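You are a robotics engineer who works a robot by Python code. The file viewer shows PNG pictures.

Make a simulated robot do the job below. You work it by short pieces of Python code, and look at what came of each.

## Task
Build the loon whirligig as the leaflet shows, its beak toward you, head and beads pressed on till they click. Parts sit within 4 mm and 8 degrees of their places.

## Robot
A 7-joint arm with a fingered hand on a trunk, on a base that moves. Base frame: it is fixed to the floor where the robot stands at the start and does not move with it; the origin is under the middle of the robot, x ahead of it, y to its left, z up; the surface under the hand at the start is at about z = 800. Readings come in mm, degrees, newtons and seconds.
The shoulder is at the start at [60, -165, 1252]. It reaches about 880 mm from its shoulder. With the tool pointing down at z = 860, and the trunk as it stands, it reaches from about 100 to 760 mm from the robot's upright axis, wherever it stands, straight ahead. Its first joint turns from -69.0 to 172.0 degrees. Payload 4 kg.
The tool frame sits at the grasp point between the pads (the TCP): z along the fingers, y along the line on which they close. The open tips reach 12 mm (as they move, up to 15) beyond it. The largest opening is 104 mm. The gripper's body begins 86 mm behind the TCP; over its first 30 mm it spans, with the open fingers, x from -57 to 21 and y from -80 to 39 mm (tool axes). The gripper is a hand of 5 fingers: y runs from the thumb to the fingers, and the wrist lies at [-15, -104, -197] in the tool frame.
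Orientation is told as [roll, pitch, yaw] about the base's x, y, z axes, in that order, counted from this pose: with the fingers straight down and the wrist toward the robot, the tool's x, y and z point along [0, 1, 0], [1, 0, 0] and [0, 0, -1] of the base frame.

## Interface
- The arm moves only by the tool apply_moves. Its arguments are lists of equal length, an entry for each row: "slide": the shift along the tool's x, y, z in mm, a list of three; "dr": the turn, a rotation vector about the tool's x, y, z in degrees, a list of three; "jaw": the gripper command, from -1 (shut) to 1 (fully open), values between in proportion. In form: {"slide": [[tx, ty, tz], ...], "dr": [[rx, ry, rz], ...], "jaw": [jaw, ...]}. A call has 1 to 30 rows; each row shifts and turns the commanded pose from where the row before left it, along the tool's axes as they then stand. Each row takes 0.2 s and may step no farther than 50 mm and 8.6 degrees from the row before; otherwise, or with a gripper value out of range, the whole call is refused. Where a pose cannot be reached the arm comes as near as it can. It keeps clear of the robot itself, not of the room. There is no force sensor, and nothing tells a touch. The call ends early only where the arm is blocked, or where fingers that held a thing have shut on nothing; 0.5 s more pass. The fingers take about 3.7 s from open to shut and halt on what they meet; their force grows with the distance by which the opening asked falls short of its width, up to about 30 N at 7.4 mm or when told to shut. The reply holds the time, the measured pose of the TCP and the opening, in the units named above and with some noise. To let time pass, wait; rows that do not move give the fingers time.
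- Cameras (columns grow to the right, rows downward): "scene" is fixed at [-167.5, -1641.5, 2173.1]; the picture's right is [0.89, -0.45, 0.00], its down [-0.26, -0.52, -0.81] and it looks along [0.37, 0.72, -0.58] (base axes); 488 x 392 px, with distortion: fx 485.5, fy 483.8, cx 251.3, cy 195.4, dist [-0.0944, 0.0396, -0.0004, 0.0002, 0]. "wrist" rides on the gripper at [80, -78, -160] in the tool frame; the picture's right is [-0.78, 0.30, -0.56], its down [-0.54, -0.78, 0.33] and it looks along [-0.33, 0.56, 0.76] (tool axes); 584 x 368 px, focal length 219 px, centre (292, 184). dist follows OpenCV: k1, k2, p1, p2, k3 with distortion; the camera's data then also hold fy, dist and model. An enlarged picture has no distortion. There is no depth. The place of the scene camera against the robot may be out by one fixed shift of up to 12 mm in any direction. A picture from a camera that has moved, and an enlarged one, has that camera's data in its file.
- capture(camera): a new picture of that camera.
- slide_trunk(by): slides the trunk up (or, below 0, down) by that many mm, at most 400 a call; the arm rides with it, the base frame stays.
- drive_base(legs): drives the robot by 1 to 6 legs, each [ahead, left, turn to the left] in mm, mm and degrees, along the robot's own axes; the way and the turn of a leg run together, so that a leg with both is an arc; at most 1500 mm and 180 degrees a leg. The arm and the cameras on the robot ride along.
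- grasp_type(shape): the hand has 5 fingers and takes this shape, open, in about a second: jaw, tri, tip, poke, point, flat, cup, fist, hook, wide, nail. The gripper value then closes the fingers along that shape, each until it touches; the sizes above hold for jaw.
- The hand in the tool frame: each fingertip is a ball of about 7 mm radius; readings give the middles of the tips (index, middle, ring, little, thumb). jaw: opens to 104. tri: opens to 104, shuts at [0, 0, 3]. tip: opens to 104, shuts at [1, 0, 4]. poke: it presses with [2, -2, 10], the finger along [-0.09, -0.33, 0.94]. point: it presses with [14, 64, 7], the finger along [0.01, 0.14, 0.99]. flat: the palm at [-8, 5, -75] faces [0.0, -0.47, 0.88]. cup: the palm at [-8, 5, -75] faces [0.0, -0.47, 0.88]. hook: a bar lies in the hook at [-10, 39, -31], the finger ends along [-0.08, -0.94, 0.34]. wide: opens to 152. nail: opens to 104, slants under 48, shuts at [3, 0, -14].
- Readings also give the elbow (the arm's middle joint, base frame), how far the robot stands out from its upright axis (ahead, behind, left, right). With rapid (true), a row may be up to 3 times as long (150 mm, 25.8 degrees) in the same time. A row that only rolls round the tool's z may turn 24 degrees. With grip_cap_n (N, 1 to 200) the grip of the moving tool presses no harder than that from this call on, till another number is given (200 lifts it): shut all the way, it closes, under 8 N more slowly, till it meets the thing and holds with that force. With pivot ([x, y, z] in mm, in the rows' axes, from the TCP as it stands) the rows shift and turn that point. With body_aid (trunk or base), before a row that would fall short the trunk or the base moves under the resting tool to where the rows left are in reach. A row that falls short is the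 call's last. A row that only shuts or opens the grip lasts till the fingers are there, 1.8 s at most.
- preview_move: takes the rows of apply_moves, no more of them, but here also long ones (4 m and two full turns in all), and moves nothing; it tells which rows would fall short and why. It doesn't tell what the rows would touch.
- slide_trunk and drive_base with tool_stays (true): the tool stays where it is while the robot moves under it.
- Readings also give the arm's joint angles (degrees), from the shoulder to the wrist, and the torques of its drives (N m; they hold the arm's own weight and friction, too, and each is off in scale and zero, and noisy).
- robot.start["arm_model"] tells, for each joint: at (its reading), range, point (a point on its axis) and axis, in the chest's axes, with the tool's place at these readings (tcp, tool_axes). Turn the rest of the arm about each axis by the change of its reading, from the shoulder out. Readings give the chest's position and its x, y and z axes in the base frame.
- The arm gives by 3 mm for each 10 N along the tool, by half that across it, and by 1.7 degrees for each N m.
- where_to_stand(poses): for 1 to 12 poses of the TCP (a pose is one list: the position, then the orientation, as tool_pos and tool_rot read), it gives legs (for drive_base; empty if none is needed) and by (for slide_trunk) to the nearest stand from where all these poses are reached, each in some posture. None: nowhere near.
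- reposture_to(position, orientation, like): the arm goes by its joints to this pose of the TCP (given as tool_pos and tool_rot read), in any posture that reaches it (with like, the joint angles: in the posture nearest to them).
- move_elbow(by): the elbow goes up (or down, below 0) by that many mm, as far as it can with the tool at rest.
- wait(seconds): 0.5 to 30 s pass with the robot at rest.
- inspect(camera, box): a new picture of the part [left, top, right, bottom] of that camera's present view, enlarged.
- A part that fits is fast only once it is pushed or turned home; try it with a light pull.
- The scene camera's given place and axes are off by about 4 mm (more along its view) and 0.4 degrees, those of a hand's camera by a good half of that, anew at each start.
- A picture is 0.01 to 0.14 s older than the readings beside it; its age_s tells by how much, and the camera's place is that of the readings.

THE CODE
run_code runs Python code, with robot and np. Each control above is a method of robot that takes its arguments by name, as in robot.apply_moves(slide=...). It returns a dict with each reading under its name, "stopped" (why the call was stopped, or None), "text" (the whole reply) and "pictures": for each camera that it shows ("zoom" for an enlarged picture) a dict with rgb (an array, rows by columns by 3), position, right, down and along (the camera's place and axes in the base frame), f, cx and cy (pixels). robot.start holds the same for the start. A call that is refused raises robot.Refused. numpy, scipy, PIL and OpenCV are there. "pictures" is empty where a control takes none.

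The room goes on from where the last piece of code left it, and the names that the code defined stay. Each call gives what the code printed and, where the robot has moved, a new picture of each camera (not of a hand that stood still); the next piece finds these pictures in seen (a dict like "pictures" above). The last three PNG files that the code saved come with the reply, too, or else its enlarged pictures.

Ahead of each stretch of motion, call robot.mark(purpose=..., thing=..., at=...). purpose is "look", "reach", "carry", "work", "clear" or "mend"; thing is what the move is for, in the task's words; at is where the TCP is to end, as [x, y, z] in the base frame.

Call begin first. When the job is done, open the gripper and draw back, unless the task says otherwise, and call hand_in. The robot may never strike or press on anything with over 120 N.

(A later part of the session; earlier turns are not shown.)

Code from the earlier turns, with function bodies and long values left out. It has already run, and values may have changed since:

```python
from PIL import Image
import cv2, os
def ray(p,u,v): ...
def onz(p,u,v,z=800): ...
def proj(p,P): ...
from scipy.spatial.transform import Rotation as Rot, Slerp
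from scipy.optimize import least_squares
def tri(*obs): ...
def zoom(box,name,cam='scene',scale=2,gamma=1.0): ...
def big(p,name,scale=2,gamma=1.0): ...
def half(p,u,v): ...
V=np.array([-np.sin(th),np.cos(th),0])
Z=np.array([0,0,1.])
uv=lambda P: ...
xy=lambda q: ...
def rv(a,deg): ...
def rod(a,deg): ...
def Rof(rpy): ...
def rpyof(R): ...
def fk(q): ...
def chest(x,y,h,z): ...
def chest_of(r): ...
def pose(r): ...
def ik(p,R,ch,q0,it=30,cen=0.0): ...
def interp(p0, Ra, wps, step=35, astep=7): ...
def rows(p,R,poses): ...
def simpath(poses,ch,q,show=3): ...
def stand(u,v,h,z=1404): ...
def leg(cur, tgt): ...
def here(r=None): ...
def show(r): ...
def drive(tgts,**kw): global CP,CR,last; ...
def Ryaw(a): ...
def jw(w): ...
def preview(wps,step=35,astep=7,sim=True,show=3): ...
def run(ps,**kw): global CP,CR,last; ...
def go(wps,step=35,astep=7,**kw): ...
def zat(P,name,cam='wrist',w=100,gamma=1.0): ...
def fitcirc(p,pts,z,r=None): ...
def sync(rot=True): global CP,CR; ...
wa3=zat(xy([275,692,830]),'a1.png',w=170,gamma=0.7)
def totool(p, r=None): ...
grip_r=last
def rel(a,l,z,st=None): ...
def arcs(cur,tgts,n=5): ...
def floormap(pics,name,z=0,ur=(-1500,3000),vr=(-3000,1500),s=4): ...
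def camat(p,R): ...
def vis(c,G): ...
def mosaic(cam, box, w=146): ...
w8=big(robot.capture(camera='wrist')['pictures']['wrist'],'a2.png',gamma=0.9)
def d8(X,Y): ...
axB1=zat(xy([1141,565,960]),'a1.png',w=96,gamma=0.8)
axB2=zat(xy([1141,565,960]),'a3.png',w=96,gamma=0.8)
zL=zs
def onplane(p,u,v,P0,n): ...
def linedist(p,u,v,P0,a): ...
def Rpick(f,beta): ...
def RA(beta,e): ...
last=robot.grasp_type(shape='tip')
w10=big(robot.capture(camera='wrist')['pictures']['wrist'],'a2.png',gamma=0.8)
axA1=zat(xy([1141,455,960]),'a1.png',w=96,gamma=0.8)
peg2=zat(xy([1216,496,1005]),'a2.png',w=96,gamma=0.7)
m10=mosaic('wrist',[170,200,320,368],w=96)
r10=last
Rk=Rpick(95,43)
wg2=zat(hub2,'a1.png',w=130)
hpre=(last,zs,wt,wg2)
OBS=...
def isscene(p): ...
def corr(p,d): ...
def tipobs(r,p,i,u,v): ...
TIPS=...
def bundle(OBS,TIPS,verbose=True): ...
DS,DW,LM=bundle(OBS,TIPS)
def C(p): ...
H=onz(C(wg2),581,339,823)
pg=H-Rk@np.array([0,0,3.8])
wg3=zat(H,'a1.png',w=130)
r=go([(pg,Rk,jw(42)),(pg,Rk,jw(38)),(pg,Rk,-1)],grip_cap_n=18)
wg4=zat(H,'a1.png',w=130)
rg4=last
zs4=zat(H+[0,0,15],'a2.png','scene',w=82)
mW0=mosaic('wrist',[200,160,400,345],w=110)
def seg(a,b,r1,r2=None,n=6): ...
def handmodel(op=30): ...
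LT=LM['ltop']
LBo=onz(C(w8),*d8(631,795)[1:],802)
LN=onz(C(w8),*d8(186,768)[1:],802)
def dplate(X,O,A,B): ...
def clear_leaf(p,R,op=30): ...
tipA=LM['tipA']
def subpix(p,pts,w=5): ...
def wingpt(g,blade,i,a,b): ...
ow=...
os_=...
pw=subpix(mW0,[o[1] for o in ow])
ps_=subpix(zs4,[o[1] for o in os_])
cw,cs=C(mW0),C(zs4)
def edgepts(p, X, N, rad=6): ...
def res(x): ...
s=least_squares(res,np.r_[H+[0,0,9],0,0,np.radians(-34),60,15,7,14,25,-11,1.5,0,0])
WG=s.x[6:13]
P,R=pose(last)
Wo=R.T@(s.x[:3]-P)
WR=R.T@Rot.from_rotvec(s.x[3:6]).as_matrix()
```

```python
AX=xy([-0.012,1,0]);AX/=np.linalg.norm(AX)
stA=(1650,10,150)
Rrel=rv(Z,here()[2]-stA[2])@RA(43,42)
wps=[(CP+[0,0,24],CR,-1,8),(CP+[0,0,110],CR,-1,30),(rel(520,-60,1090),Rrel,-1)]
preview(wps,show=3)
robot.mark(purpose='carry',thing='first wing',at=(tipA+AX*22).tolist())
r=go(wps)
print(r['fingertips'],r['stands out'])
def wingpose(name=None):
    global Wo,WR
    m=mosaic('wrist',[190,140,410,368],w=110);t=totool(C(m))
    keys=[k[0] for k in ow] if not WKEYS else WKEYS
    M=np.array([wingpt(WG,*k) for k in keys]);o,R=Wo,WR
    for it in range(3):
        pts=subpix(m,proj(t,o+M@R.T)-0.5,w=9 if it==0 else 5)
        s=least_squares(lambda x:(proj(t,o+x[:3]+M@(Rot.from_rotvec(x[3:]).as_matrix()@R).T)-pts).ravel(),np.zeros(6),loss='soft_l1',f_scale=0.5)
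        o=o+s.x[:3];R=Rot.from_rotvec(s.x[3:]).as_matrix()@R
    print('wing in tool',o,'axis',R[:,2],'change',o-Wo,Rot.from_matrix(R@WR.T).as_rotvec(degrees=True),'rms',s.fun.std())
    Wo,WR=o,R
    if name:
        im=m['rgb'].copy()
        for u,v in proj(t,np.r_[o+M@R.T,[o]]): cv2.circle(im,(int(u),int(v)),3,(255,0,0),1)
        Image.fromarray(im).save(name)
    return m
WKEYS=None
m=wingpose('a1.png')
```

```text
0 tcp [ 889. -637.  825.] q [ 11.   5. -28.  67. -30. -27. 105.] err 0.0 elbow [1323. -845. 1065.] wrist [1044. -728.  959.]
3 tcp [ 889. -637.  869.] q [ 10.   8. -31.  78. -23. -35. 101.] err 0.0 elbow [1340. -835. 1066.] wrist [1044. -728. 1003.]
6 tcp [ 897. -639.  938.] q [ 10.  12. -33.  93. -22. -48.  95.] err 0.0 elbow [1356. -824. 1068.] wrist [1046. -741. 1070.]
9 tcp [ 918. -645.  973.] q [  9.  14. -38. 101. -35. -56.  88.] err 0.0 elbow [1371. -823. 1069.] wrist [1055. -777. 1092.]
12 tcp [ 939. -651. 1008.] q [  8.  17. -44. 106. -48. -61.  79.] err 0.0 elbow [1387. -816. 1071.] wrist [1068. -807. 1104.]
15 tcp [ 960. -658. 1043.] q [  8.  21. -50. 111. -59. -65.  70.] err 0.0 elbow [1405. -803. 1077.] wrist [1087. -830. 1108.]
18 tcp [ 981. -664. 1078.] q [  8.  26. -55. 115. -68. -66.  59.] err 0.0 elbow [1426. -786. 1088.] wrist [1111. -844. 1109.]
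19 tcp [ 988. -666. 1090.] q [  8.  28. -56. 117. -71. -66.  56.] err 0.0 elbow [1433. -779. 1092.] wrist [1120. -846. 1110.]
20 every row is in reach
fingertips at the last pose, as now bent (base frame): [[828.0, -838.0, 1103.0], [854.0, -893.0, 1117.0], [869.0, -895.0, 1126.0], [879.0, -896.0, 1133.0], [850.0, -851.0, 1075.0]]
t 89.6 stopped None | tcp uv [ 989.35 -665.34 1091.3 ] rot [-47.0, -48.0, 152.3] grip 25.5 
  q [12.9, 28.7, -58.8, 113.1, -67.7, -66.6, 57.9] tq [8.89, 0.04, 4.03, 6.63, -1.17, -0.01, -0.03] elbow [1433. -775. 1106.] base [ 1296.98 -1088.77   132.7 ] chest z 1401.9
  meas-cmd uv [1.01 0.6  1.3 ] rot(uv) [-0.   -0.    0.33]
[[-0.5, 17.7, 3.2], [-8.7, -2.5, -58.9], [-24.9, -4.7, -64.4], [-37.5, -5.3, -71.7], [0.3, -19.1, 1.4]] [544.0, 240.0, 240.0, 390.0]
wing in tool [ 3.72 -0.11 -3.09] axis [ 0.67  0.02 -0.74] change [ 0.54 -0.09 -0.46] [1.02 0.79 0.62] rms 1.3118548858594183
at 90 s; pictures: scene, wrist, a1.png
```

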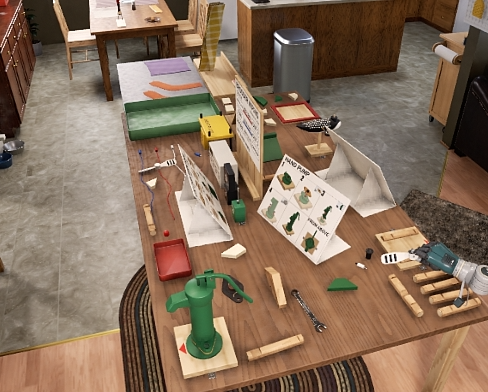

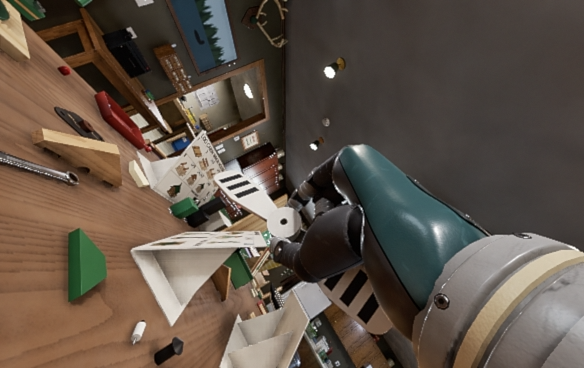

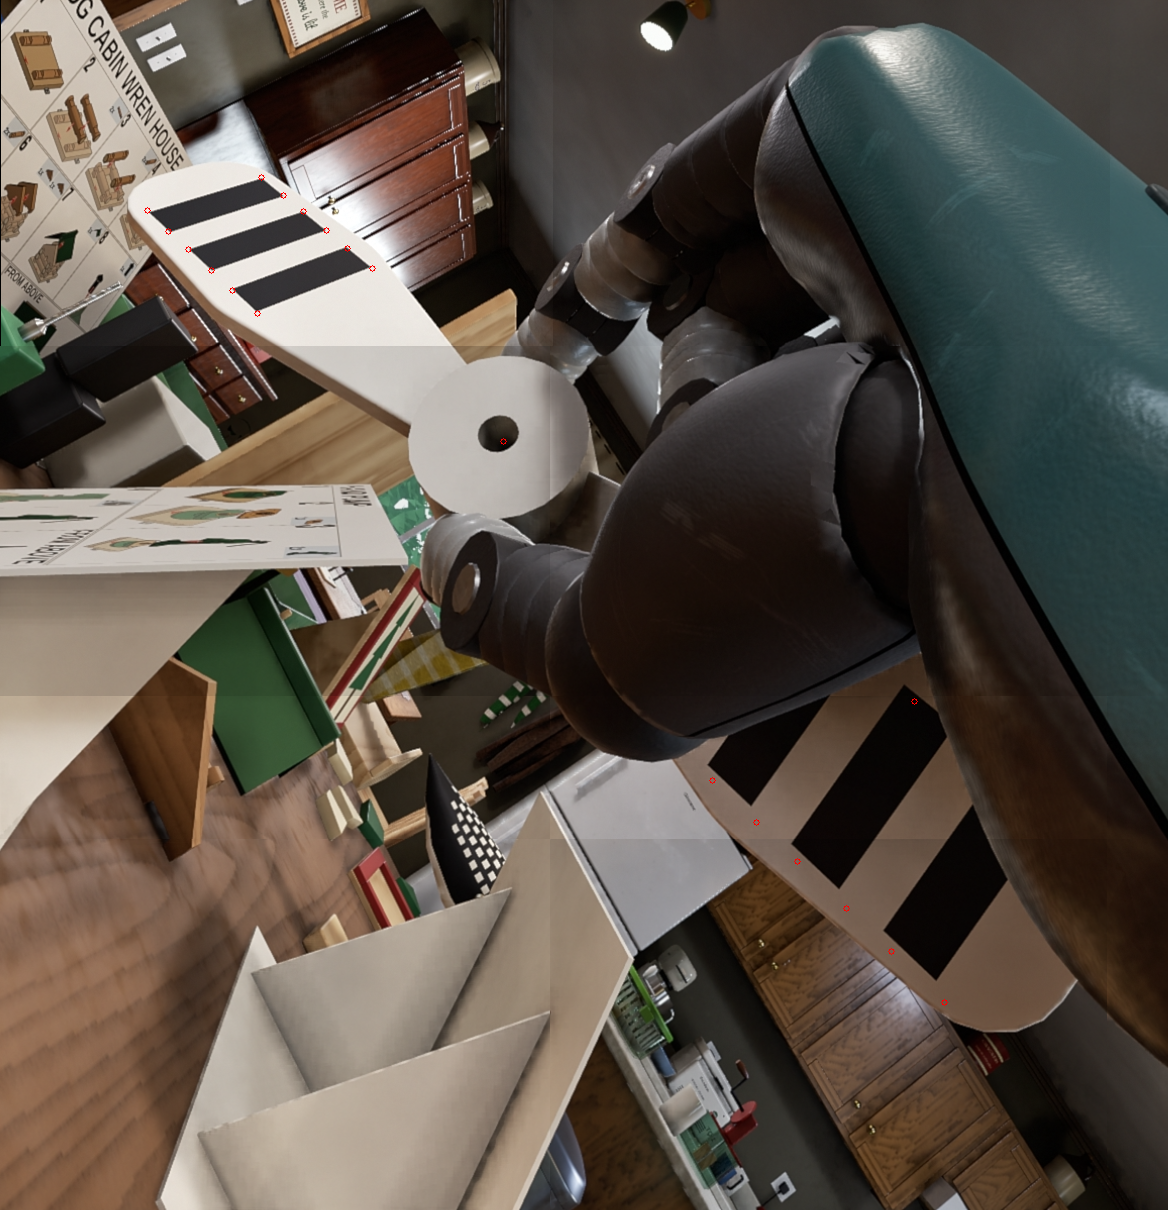

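```python
pairs=[(robot.start['pictures']['wrist'],robot.start),(wa3,grip_r),(axA1,r10),(wg2,hpre[0]),(wg4,rg4),(m,last)]
tt=[totool(p,r_) for p,r_ in pairs]
for t in tt: print(t['position'],t['right']*100,t['along']*100)
MP=np.mean([t['position'] for t in tt],0);MA=Rot.from_matrix(np.mean([np.array([t['right'],t['down'],t['along']]).T for t in tt],0)).as_matrix()
def TC(p):
    q=dict(p);q['position']=MP;q['right'],q['down'],q['along']=MA.T;return corr(q,DW)
def edgefit(p,X,N,o,R,rads=(14,7,4,3),sign=None,dof=None,extra=None,thr=8):
    # X model pts, N = X + small outward offset; sign: +1 if brighter outward; returns pose
    g=cv2.GaussianBlur(p['rgb'].astype(np.float32),(0,0),1.0)
    for rad in rads:
        a=proj(p,o+X@R.T);tn=proj(p,o+N[:,3:]@R.T)-a;n=np.c_[-tn[:,1],tn[:,0]];n/=np.linalg.norm(n,axis=1)[:,None]
        n*=np.sign(((proj(p,o+N[:,:3]@R.T)-a)*n).sum(1))[:,None]
        t=np.arange(-rad,rad+.01,.25);S=(a[:,None]+t[None,:,None]*n[:,None]-0.5).astype(np.float32)
        I=cv2.remap(g,S[...,0],S[...,1],cv2.INTER_LINEAR);D=I[:,4:]-I[:,:-4]
        G=np.linalg.norm(D,axis=2) if sign is None else np.where(sign[:,None]==0,np.linalg.norm(D,axis=2),D.sum(2)*sign[:,None]/1.73)
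        k=G.argmax(1);ok=G.max(1)>thr;Q=a+t[2:-2][k][:,None]*n
        B=np.eye(6) if dof is None else np.array(dof,float)
        def f(y):
            x=y@B;return ((proj(p,o+x[:3]+X@(Rot.from_rotvec(x[3:]).as_matrix()@R).T)-Q)*n).sum(1)[ok]
        s=least_squares(f,np.zeros(len(B)),loss='cauchy',f_scale=max(0.6,rad/5));x=s.x@B
        o=o+x[:3];R=Rot.from_rotvec(x[3:]).as_matrix()@R
    return o,R,np.median(np.abs(s.fun)),ok.sum()
def circ(r,z,angs,out=1):
    a=np.radians(np.array(angs,float));c=lambda r_,a_:np.c_[r_*np.cos(a_),r_*np.sin(a_),z+0*a_]
    return c(r,a),np.c_[c(r+0.2*out,a),c(r,a+0.01)]
def wingedges():
    X=[];N=[]
    for bl in (-1,1):
        for i in range(3):
            for a in (-1,1):
                for b in np.linspace(-.8,.8,7): X.append(wingpt(WG,bl,i,a,b));N.append(np.r_[wingpt(WG,bl,i,a*1.05,b),wingpt(WG,bl,i,a,b+.01)])
                for b in (-.5,0,.5): X.append(wingpt(WG,bl,i,b,a));N.append(np.r_[wingpt(WG,bl,i,b,a*1.02),wingpt(WG,bl,i,b+.02,a)])
    x,n=circ(3.38,0,range(0,360,12));return np.r_[X,x],np.r_[N,n]
WX,WN=wingedges()
HM2=np.array([(283,205),(300,180),(345,146),(370,147),(410,180),(488,235),(584,248),(584,368),(412,368),(412,340),(380,308),(362,264),(312,285),(268,260),(268,240),(300,240),(310,222),(300,212)],np.float32)
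def notmasked(p,X,mask=None):
    q=proj(p,X);q0=(q-[p['cx'],p['cy']])*219.1/p['f']+[292,184];H_,W_=p['rgb'].shape[:2]
    return np.array([cv2.pointPolygonTest(HM2 if mask is None else mask,(float(u),float(v)),True)<-2 for u,v in q0])&(q[:,0]>15)&(q[:,0]<W_-15)&(q[:,1]>15)&(q[:,1]<H_-15)
def overlay(p,sets,name,gamma=1.0,crop=None):
    im=(255*(p['rgb']/255.)**gamma).astype(np.uint8).copy()
    for X,col in sets:
        for u,v in proj(p,X):
            if abs(u)<1e4 and abs(v)<1e4: cv2.circle(im,(int((u-.5)*16),int((v-.5)*16)),20,col,-1,cv2.LINE_AA,4)
    Image.fromarray(im).save(name)
def wingpose(name=None,box=[190,140,410,368],rads=(14,7,4,3)):
    global Wo,WR
    m=mosaic('wrist',box,w=110);t=TC(m);ok=notmasked(t,Wo+WX@WR.T)
    o,R,e,n=edgefit(t,WX[ok],WN[ok],Wo,WR,sign=np.ones(ok.sum()),rads=rads)
    print('wing in tool',o,'axis',R[:,2]*100,'change',o-Wo,Rot.from_matrix(R@WR.T).as_rotvec(degrees=True),'med',e,n)
    Wo,WR=o,R
    if name: overlay(t,[(o+WX[ok]@R.T,(255,0,0)),(o+circ(15,0,range(0,360,10))[0]@R.T,(0,255,0))],name)
    return m
Wo=np.array([3.18,-0.02,-2.63]);WR=Rot.from_matrix(np.array([[-0.64,-0.34,0.69],[-0.47,0.88,0],[-0.61,-0.32,-0.73]])).as_matrix()
t=TC(mW0);ok=notmasked(t,Wo+WX@WR.T);Wo,WR,e,n=edgefit(t,WX[ok],WN[ok],Wo,WR,sign=np.ones(ok.sum()));print(Wo,WR[:,2]*100,e,n,pose(rg4)[1].T@Z*100)
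m=wingpose('a1.png')
```

```text
[  80.4   -77.82 -160.15] [-77.43  29.79 -55.83] [-33.52  55.52  76.12]
[  79.2   -78.07 -159.39] [-77.46  29.76 -55.8 ] [-33.46  55.59  76.1 ]
[  81.27  -78.5  -161.81] [-77.64  29.62 -55.64] [-33.36  55.57  76.15]
[  80.3   -77.36 -159.39] [-77.64  29.6  -55.63] [-33.34  55.6   76.13]
[  80.39  -78.94 -161.17] [-77.61  29.44 -55.76] [-33.51  55.65  76.02]
[  81.13  -77.63 -159.73] [-77.48  29.7  -55.8 ] [-33.51  55.56  76.09]
[ 3.33  0.74 -1.71] [ 68.42   0.6  -72.93] 0.22008078928251296 128 [ 68.2    0.   -73.14]
wing in tool [ 3.4   1.28 -1.46] axis [ 68.61   2.01 -72.72] change [0.07 0.54 0.25] [ 0.81 -0.15  0.31] med 0.2235332956845154 128
at 90 s; pictures: a1.png
```

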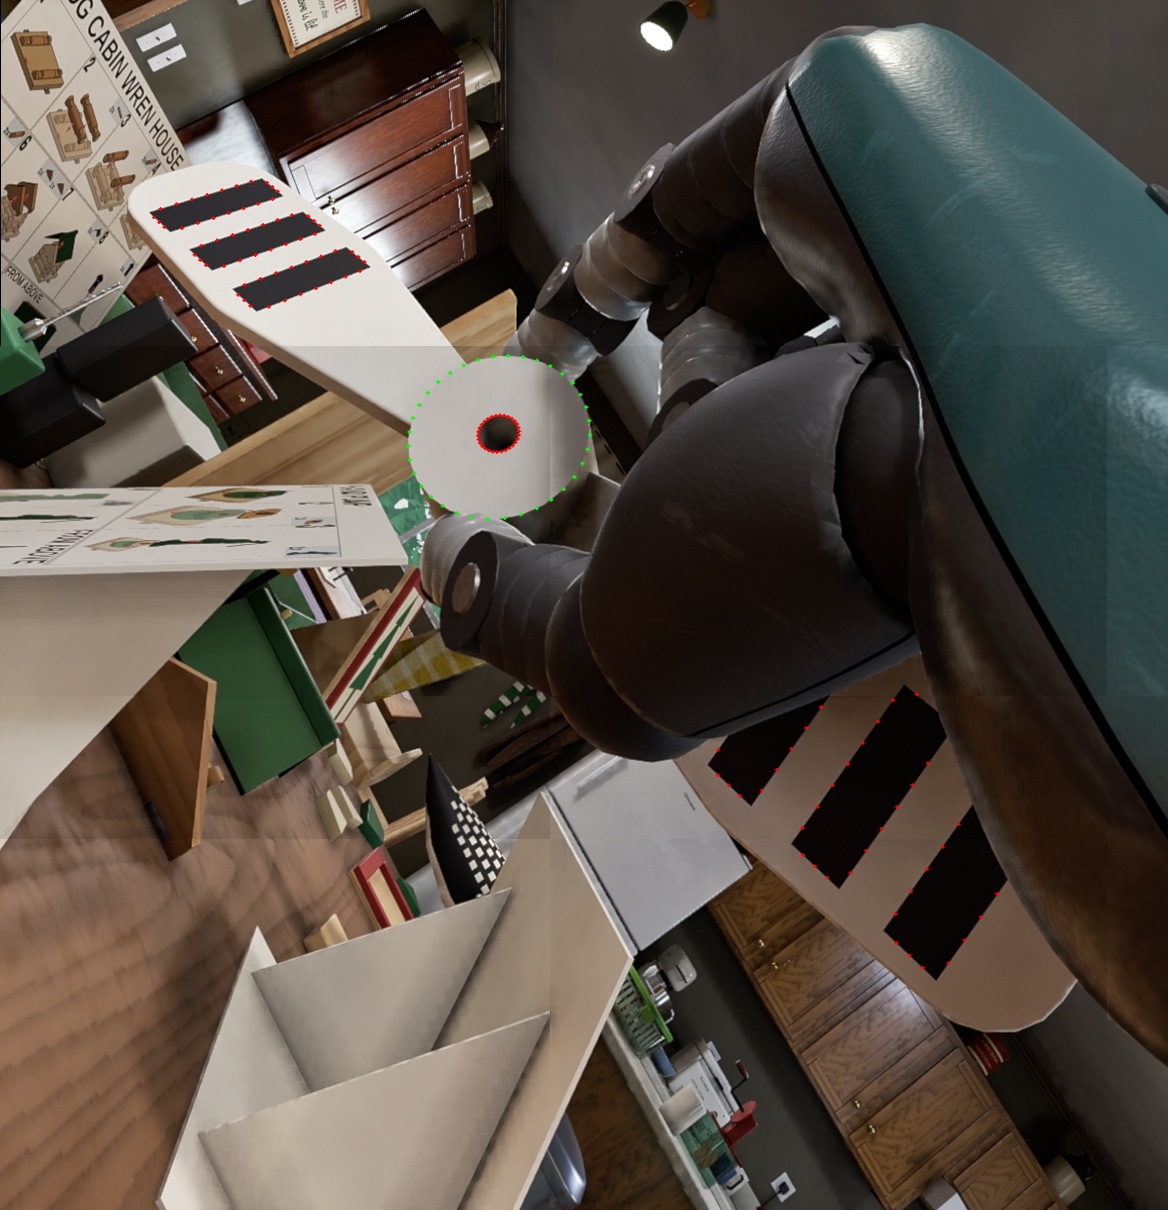

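```python
tg=[(1560,-1020,135),(1695,-750,138),(1690,-300,145),stA]
arcs(here(),tg)
r=drive(tg)
m=wingpose()
w11=big(robot.capture(camera='wrist')['pictures']['wrist'],'a2.png',gamma=0.8)
axA2=zat(tipA+AX*25,'a1.png',w=96,gamma=0.8);r11=last
```

```text
[-132.6, -237.3, 2.3] [(1350, -1076, 133), (1403, -1063, 134), (1455, -1049, 134), (1508, -1035, 135), (1560, -1020, 135)]
[87.9, -288.8, 3.0] [(1588, -967, 136), (1616, -913, 136), (1643, -859, 137), (1669, -805, 137), (1695, -750, 138)]
[284.2, -349.3, 7.0] [(1698, -660, 139), (1700, -570, 141), (1699, -480, 142), (1695, -390, 144), (1690, -300, 145)]
[200.4, -240.0, 5.0] [(1684, -238, 146), (1677, -176, 147), (1669, -114, 148), (1660, -52, 149), (1650, 10, 150)]
[[-132.6, -237.3, 2.3], [87.9, -288.8, 3.0], [284.2, -349.3, 7.0], [200.4, -240.0, 5.0]]
t 98.2 stopped None | tcp uv [1217.07  320.09 1090.8 ] rot [-46.8, -47.9, 169.7] grip 25.7 
  q [12.9, 28.6, -58.7, 113.0, -67.7, -66.5, 58.0] tq [8.68, 0.33, 3.56, 7.43, -1.15, -0.15, -0.07] elbow [1671.  347. 1104.] base [1638.57    7.62  150.5 ] chest z 1402.1
wing in tool [ 3.03  1.14 -1.43] axis [ 68.84   0.42 -72.54] change [-0.37 -0.14  0.04] [-0.04 -0.16 -1.29] med 0.21950053601926423 125
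at 98 s; pictures: scene, wrist, a2.png, a1.png
```

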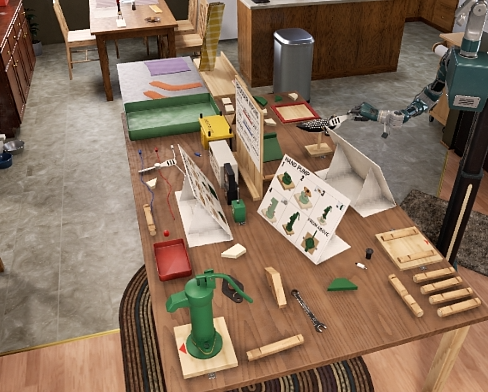

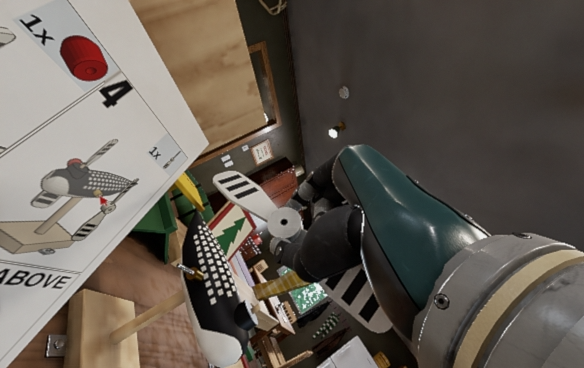

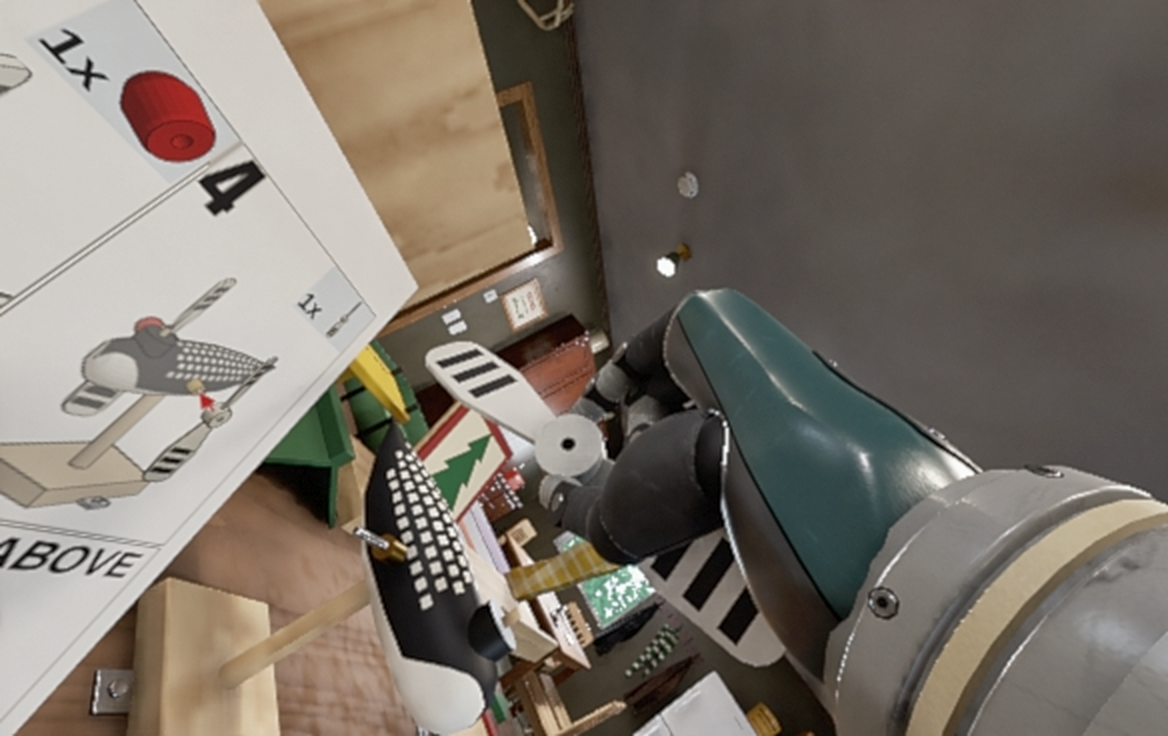

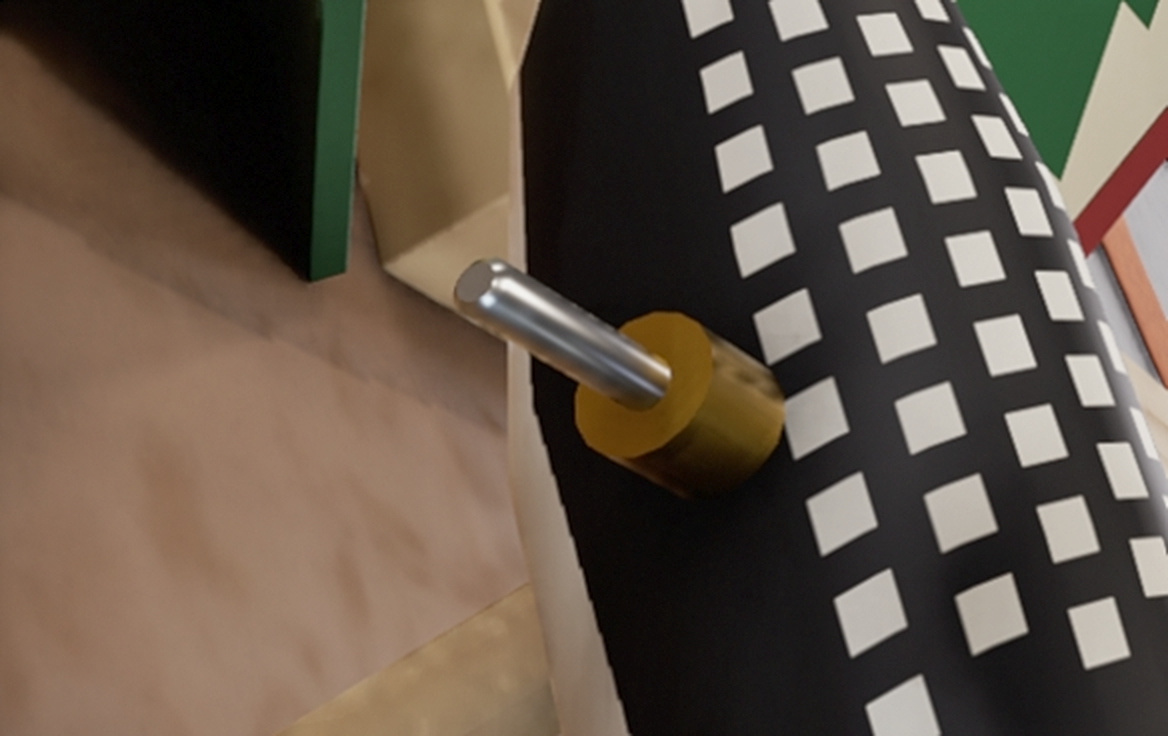

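```python
m11=mosaic('wrist',[40,130,290,368],w=96)
OBS['tipA'].append((axA2,475,282));OBS['slvA']=[(zL,436,396),(axA1,466,375),(axA2,644,385)]
OBS['ltop'].append((w11,418,288));OBS['tail'].append((w11,395,420))
OBS['slvB']=[(axB1,480,101),(axB2,478,86)];del OBS['slvB']
OBS['hub2'].append((wg3,553,352))
DW_old=DW.copy()
DS,DW,LM=bundle(OBS,TIPS)
d=LM['tipB']-LM['tipA'];print(uv(d),uv(LM['slvA']-LM['tipA']),uv(LM['peg']-LM['tail']))
m=wingpose()
tipA=LM['tipA']
def align(Rn,a_tool,a_world):
    a=Rn@a_tool;c=np.cross(a,a_world);return Rot.from_rotvec(c/np.linalg.norm(c)*np.arcsin(np.linalg.norm(c))).as_matrix()@Rn
Ra=align(RA(43,42),-WR[:,2],AX);mouth=Wo-22*WR[:,2]
pin=tipA-Ra@mouth;print(uv(pin))
sync()
wps=[(pin-AX*10+xy([22,0,42]),Ra,-1)]
print([clear_leaf(p,R)[0] for p,R,j in interp(CP,CR,wps+[(pin-AX*5,Ra,-1)],15)])
preview(wps+[(pin-AX*5,Ra,-1),(pin+AX*35,Ra,-1)])
```

```text
chi2 48.10941227308376 57
scene [ 9.42 -6.4  -0.15 -0.23 -0.19 -0.  ] [3.79 3.58 2.51 0.09 0.09 0.07]
wrist [ 2.28 -1.05 -1.14 -0.03 -0.02  0.09] [0.71 0.6  0.83 0.1  0.1  0.11]
tz -0.2476573196339365 0.9311515215382459
beak [222.81 665.84 855.76]
eye [279.69 676.99 862.14]
hub1 [262.96 562.08 820.75]
peg [1213.23  489.89 1017.74]
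tipB [1136.72  568.51  960.34]
tipA [1139.    406.    960.08]
ltop [1079.83  304.93 1064.22]
lback [1039.09  296.92  802.63]
tail [995.6  485.67 982.63]
hub2 [ 888.18 -638.17  824.91]
slvA [1138.83  441.57  960.2 ]
[  86.  784. 1299.] [ 0.11 -0.45  0.12  0.1   0.03  0.02]
[ 196.  606. 1285.] [ 0.09 -0.03  0.08  0.02  0.03 -0.01]
[ 244.  589. 1083.] [-0.59  0.24 -0.13 -0.03 -0.07  0.01]
[ 941. -710. 1030.] [ 0.1   0.41 -0.11 -0.05  0.01 -0.  ]
[ 949. -709.  991.] [-0.22 -0.94  0.16  0.09 -0.02  0.01]
[1021. -735. 1302.] [ 0.15  0.02  0.   -0.01  0.04 -0.01]
[1221.  576. 1306.] [ 0.1  -0.14  0.   -0.05 -0.05 -0.02]
[1221.  576. 1306.] [-0.31  0.14 -0.21 -0.04 -0.07  0.01]
[1308.  149. 1067.] [-0.76  0.53 -0.36 -0.06 -0.16 -0.04]
[1339.  651. 1281.] [ 0.29 -0.65  0.2   0.1   0.03  0.01]
[1347.  734.  999.] [-0.08  0.47  0.07 -0.05 -0.01  0.05]
[1348.  737. 1011.] [ 0.19  0.51 -0.01 -0.06  0.13  0.04]
[ -2.28 162.51   0.26] [-0.16 35.57  0.12] [217.63   4.22  35.11]
wing in tool [ 3.67  0.78 -3.22] axis [ 68.83   0.4  -72.54] change [ 0.64 -0.36 -1.79] [ 0.01  0.   -0.03] med 0.2255104337260404 124
[1140.04  388.88  959.82]
[np.float64(109.4), np.float64(99.6), np.float64(90.7), np.float64(82.8), np.float64(75.2), np.float64(68.2), np.float64(61.6), np.float64(55.1), np.float64(47.5), np.float64(39.7), np.float64(32.0), np.float64(24.5)]
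0 tcp [1203.  335. 1069.] q [ 12.  30. -59. 111. -70. -66.  61.] err 0.0 elbow [1662.  363. 1101.] wrist [1384.  204. 1089.]
3 tcp [1162.  379. 1002.] q [ 17.  27. -59.  92. -74. -60.  76.] err 0.0 elbow [1632.  363. 1100.] wrist [1343.  249. 1022.]
6 tcp [1140.  404.  960.] q [ 21.  24. -60.  79. -79. -57.  87.] err 0.0 elbow [1606.  357. 1100.] wrist [1321.  274.  980.]
7 tcp [1140.  424.  960.] q [ 21.  25. -60.  78. -79. -56.  89.] err 0.0 elbow [1607.  366. 1105.] wrist [1321.  294.  980.]
8 every row is in reach
fingertips at the last pose, as now bent (base frame): [[1187.0, 197.0, 972.0], [1230.0, 149.0, 989.0], [1243.0, 153.0, 999.0], [1254.0, 155.0, 1007.0], [1212.0, 192.0, 945.0]]
at 98 s; pictures: scene, wrist, 266_zoom.png, 267_zoom.png, 268_zoom.png
```

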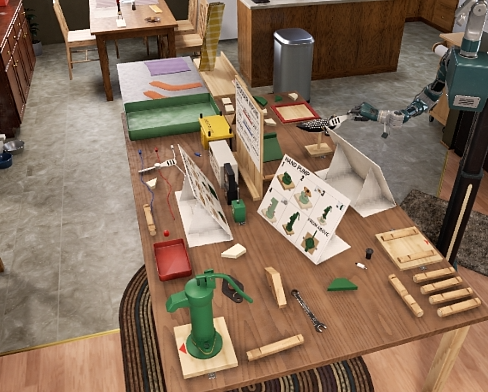

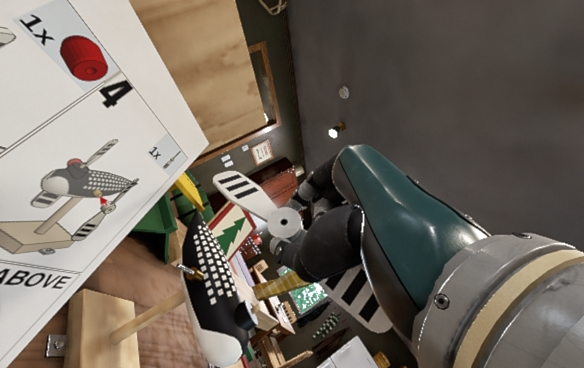

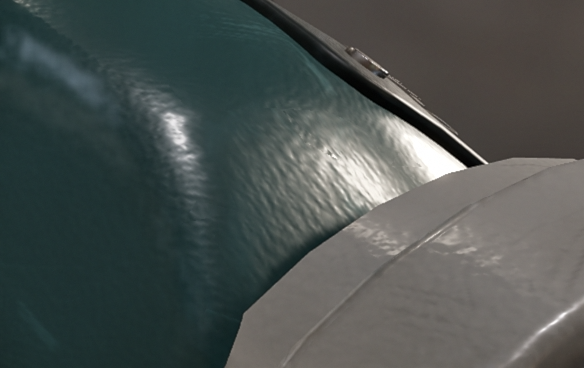

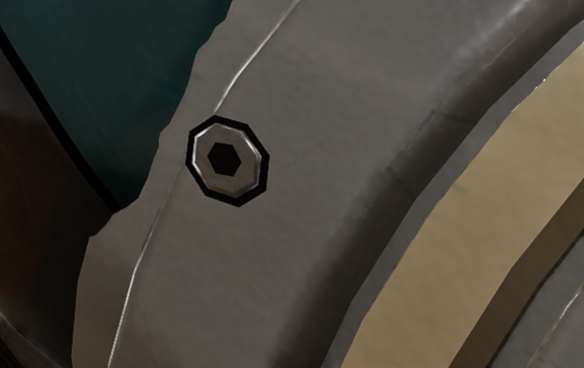

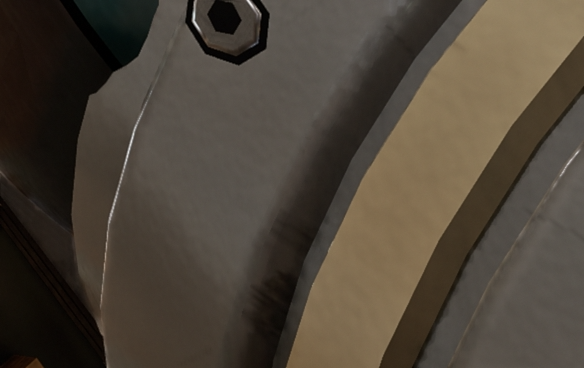

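```python
robot.mark(purpose='carry',thing='first wing',at=(pin+AX*35).tolist())
r=go(wps+[wps[-1]],step=25)
m=wingpose()
m12=mosaic('wrist',[60,110,310,368],w=96);r12=last
Image.fromarray((255*(m12['rgb']/255.)**.8).astype(np.uint8)).save('a2.png')
axA3=zat(tipA+AX*15,'a1.png',w=96,gamma=0.8)
sA3=zat(tipA,'a3.png','scene',w=82,gamma=0.8)
print(proj(C(axA3),[tipA,LM['slvA']]))
```

```text
t 99.9 stopped None | tcp uv [1161.76  379.5  1002.7 ] rot [-46.8, -47.9, 169.7] grip 25.7 
  q [18.2, 24.6, -57.9, 87.6, -74.6, -57.5, 77.9] tq [11.05, 0.5, 4.7, 6.33, -0.88, -0.3, -0.08] elbow [1638.  346. 1106.] base [1638.49    8.01  150.5 ] chest z 1402.1
  meas-cmd uv [-0.4   0.62  0.88] rot(uv) [ 0.03 -0.1  -0.06]
wing in tool [ 3.66  0.76 -3.23] axis [ 68.93   0.2  -72.45] change [-0.01 -0.02 -0.01] [-0.01 -0.07 -0.15] med 0.21604935970799727 124
[[507.81 309.43]
 [626.98 464.84]]
at 100 s; pictures: scene, wrist, a2.png, a1.png, a3.png
```

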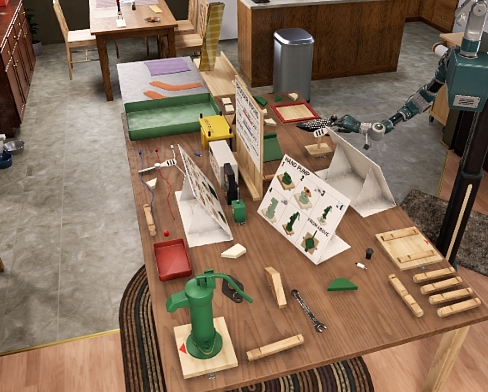

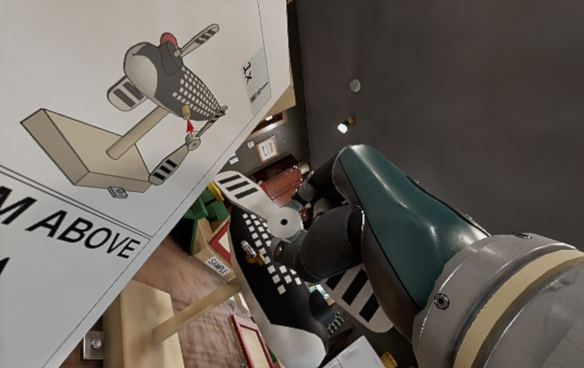

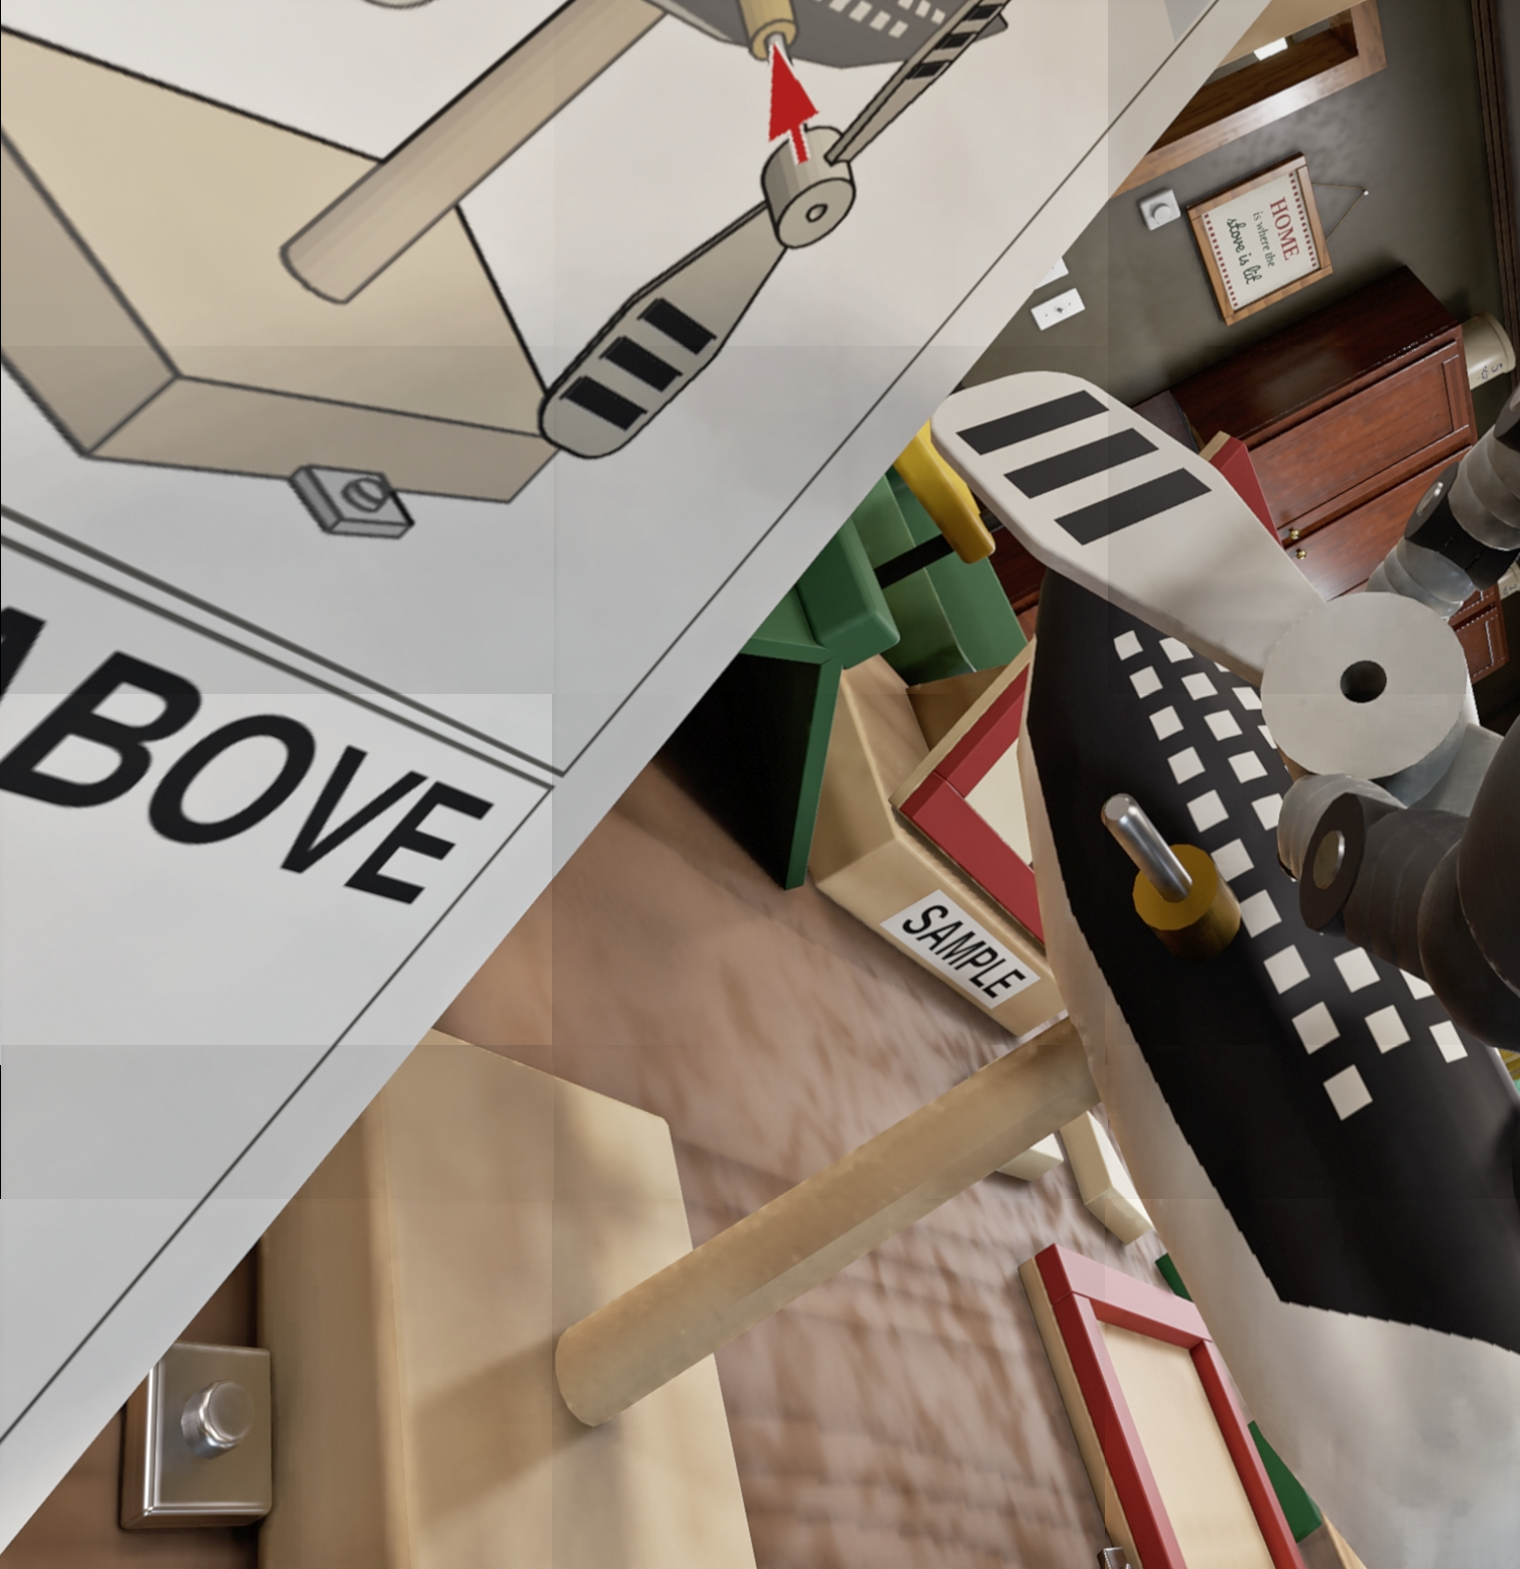

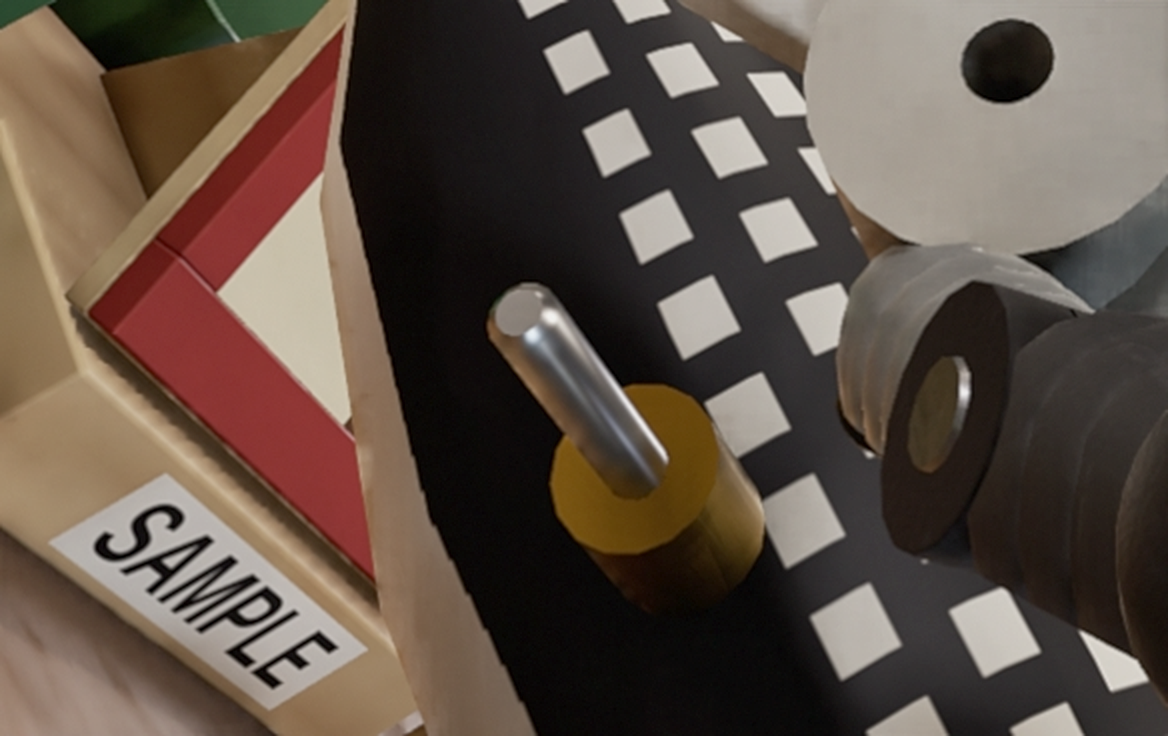

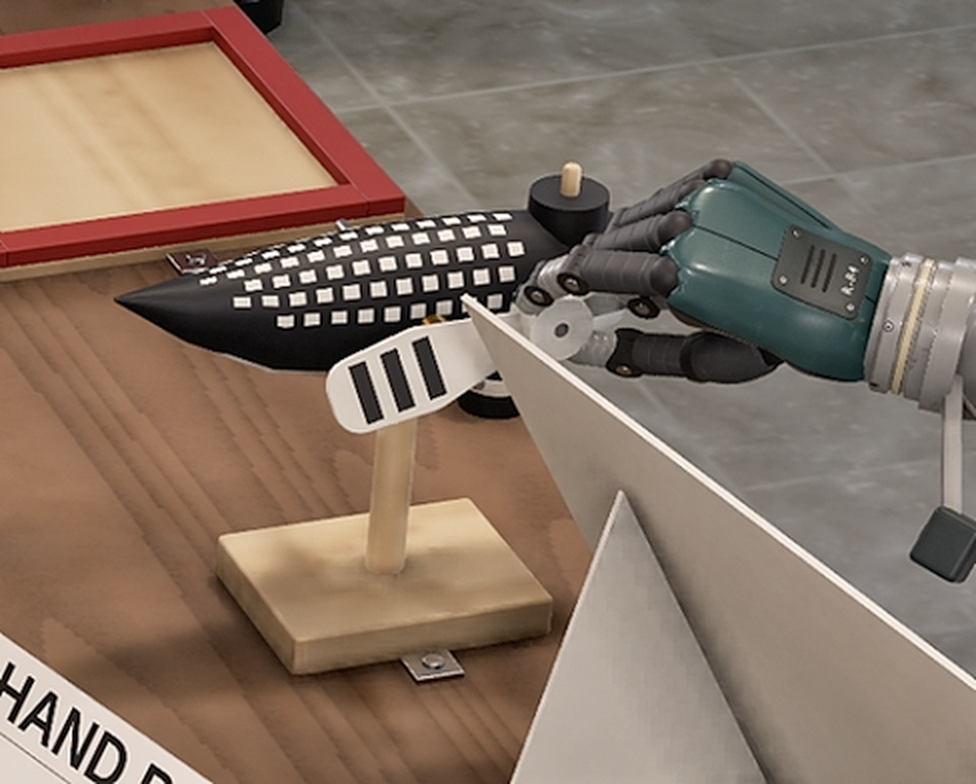

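```python
def blobs(p,dist,lo=0.25,hi=2.2):
    g=cv2.GaussianBlur(cv2.cvtColor(p['rgb'],cv2.COLOR_RGB2GRAY),(0,0),0.7).astype(np.float32)
    px=p['f']/dist*6.5;k=int(px*1.5)|1
    mx=cv2.dilate(g,np.ones((7,7)));out=[]
    b=(g>105).astype(np.uint8)
    n,lab,st,ce=cv2.connectedComponentsWithStats(b,connectivity=4)
    for i in range(1,n):
        x,y,w,h,a=st[i]
        if not(lo*px*px<a<hi*px*px) or x<6 or y<6 or x+w>g.shape[1]-6 or y+h>g.shape[0]-6: continue
        mk=(lab[y-5:y+h+5,x-5:x+w+5]==i).astype(np.uint8);gg=g[y-5:y+h+5,x-5:x+w+5]
        c=max(cv2.findContours(mk,cv2.RETR_EXTERNAL,cv2.CHAIN_APPROX_NONE)[0],key=len)
        ap=cv2.approxPolyDP(c,0.05*cv2.arcLength(c,True),True)[:,0]
        if len(ap)!=4 or np.linalg.norm(ap[0]+ap[2]-ap[1]-ap[3])>max(3,0.16*np.sqrt(a)): continue
        ring=(cv2.dilate(mk,np.ones((7,7)))-cv2.dilate(mk,np.ones((3,3))))>0
        bg=np.median(gg[ring]);fg=np.median(gg[mk>0])
        if bg>80: continue
        wgt=np.clip(((gg-bg)/(fg-bg)-.2)/.6,0,1)*cv2.dilate(mk,np.ones((3,3)));yy,xx=np.mgrid[y-5:y+h+5,x-5:x+w+5]
        out.append([(wgt*xx).sum()/wgt.sum()+.5,(wgt*yy).sum()/wgt.sum()+.5])
    return np.array(out)
LC=xy([1135,487,965])
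def dpt(p): return (LC-p['position'])@p['along']
views=dict(m10=m10,m11=m11,m12=m12,zL=zL)
BL={k:blobs(p,dpt(p)) for k,p in views.items()};print({k:len(v) for k,v in BL.items()})
def onell(p,u,v,ax=(135,33,33)):
    o,d=ray(p,u,v);o=uv(o-LC)/ax;dd=uv(d)/ax;a=dd@dd;b=o@dd;c=o@o-1;D=b*b-a*c
    return None if D<0 else ray(p,u,v)[0]+d*(-b-np.sqrt(D))/a
SQ={}
for i,b in enumerate(BL['m11']):
    X=onell(C(m11),*b)
    if X is None: continue
    o,d=ray(C(m11),*b);best=None
    for t in np.arange(-7,7,.5):
        Y=X+t*d;ob=[];cost=0
        for k in ('m10','m12','zL'):
            p=views[k];e=np.linalg.norm(BL[k]-proj(C(p),Y),axis=1)*dpt(p)/p['f'];j=e.argmin()
            cost+=min(e[j],2.2)
            if e[j]<2.2: ob.append((p,*BL[k][j]))
        if best is None or cost<best[0]: best=(cost,ob,t)
    if len(best[1])>=2 or (len(best[1])==1 and best[1][0][0] is m12):
        SQ['s%d'%i]=[(m11,*b)]+best[1];X,e=tri(*[(C(p),u,v) for p,u,v in SQ['s%d'%i]]);print(i,uv(X),e,best[2])
```

```text
{'m10': 68, 'm11': 44, 'm12': 19, 'zL': 44}
15 [1083.38  472.41  982.43] [0.57 0.57] 6.5
17 [1093.31  488.11  996.49] [0.22 0.38 0.3 ] 1.0
19 [1096.31  471.21  982.8 ] [0.57 0.57] 6.5
21 [1105.8   488.27  997.62] [0.31 0.47 0.29] -2.0
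23 [1109.16  470.06  982.98] [0.59 0.59] 6.5
25 [1118.25  488.35  998.33] [0.6  0.53 0.41] -0.5
29 [1130.97  488.61  998.13] [0.78 0.79 0.41] 3.0
30 [1128.26  465.99  971.18] [0.62 0.62] 6.5
33 [1143.58  488.82  997.86] [0.81 0.85 0.36] 3.5
37 [1154.06  465.6   970.82] [0.63 0.63] 6.5
38 [1161.74  465.91  982.71] [0.93 0.33 0.7 ] 5.0
40 [1166.62  465.6   970.59] [0.63 0.63] 6.5
41 [1174.24  466.41  982.31] [0.9  0.31 0.71] 4.5
42 [1180.57  472.77  991.03] [0.93 0.37 0.69] 1.0
43 [1179.63  465.92  970.33] [0.65 0.65] 6.5
at 100 s; pictures: none, as the robot has not moved
```

```python
LC=xy([1138,487.5,972])
SQ={}
for i,b in enumerate(BL['m11']):
    X=onell(C(m11),*b,ax=(140,23.5,27))
    if X is None: continue
    o,d=ray(C(m11),*b);best=None
    for t in np.arange(-6,6,.5):
        Y=X+t*d;ob=[];cost=0
        for k in ('m10','m12','zL'):
            p=views[k];e=np.linalg.norm(BL[k]-proj(C(p),Y),axis=1)*dpt(p)/p['f'];j=e.argmin()
            cost+=min(e[j],2.2)
            if e[j]<2.2: ob.append((p,*BL[k][j]))
        if best is None or cost<best[0]: best=(cost,ob,t)
    if len(best[1])>=2:
        SQ['s%d'%i]=[(m11,*b)]+best[1];X,e=tri(*[(C(p),u,v) for p,u,v in SQ['s%d'%i]]);print(i,uv(X),e,best[2])
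OBS['tipA'].append((axA3,518,313));OBS['slvA'].append((axA3,636,468))
for p in (m10,axA1,peg2,w10): print(p['position'])
for p in (m11,axA2,w11,m12,axA3): print(p['position'])
```

```text
8 [1063.52  472.81  972.09] [0.94 0.91 0.37] 5.5
17 [1093.31  488.11  996.49] [0.22 0.38 0.3 ] 5.5
21 [1105.8   488.27  997.62] [0.31 0.47 0.29] 4.5
25 [1118.25  488.35  998.33] [0.6  0.53 0.41] 4.5
29 [1130.97  488.61  998.13] [0.78 0.79 0.41] 5.5
37 [1153.26  465.6   971.01] [0.14 1.54 1.4 ] 2.0
38 [1161.74  465.91  982.71] [0.93 0.33 0.7 ] -1.0
40 [1165.98  465.64  970.7 ] [0.05 1.2  1.23] 1.5
41 [1174.24  466.41  982.31] [0.9  0.31 0.71] -0.5
42 [1180.57  472.77  991.03] [0.93 0.37 0.69] -0.5
43 [1179.12  466.16  970.35] [0.25 0.82 1.06] 1.5
[1309.9  325.5 1306. ]
[1309.9  325.5 1306. ]
[1309.9  325.5 1306. ]
[1310.   325.6 1306.1]
[1312.4 -109.8 1066.8]
[1312.4 -109.8 1066.8]
[1312.4 -109.8 1066.8]
[1271.2  -40.6  977.7]
[1271.2  -40.6  977.7]
at 100 s; pictures: none, as the robot has not moved
```

```python
def drawb(p,B,name,s=1.5):
    x0,y0=np.maximum(B.min(0)-40,0).astype(int);x1,y1=(B.max(0)+40).astype(int)
    im=cv2.resize(p['rgb'][y0:y1,x0:x1],None,fx=s,fy=s)
    for i,(u,v) in enumerate(B): cv2.putText(im,str(i),(int((u-x0)*s-8),int((v-y0)*s+5)),0,0.45,(255,0,0),1)
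    return im
ims=[drawb(views[k],BL[k],k,s) for k,s in (('m10',1.4),('m11',1.6),('m12',1.2))]
Hh=max(i.shape[0] for i in ims)
Image.fromarray(np.hstack([np.pad(i,((0,Hh-i.shape[0]),(0,5),(0,0))) for i in ims])).save('a1.png')
Image.fromarray(drawb(zL,BL['zL'],'',3)).save('a2.png')
```

```text
at 100 s; pictures: a2.png
```

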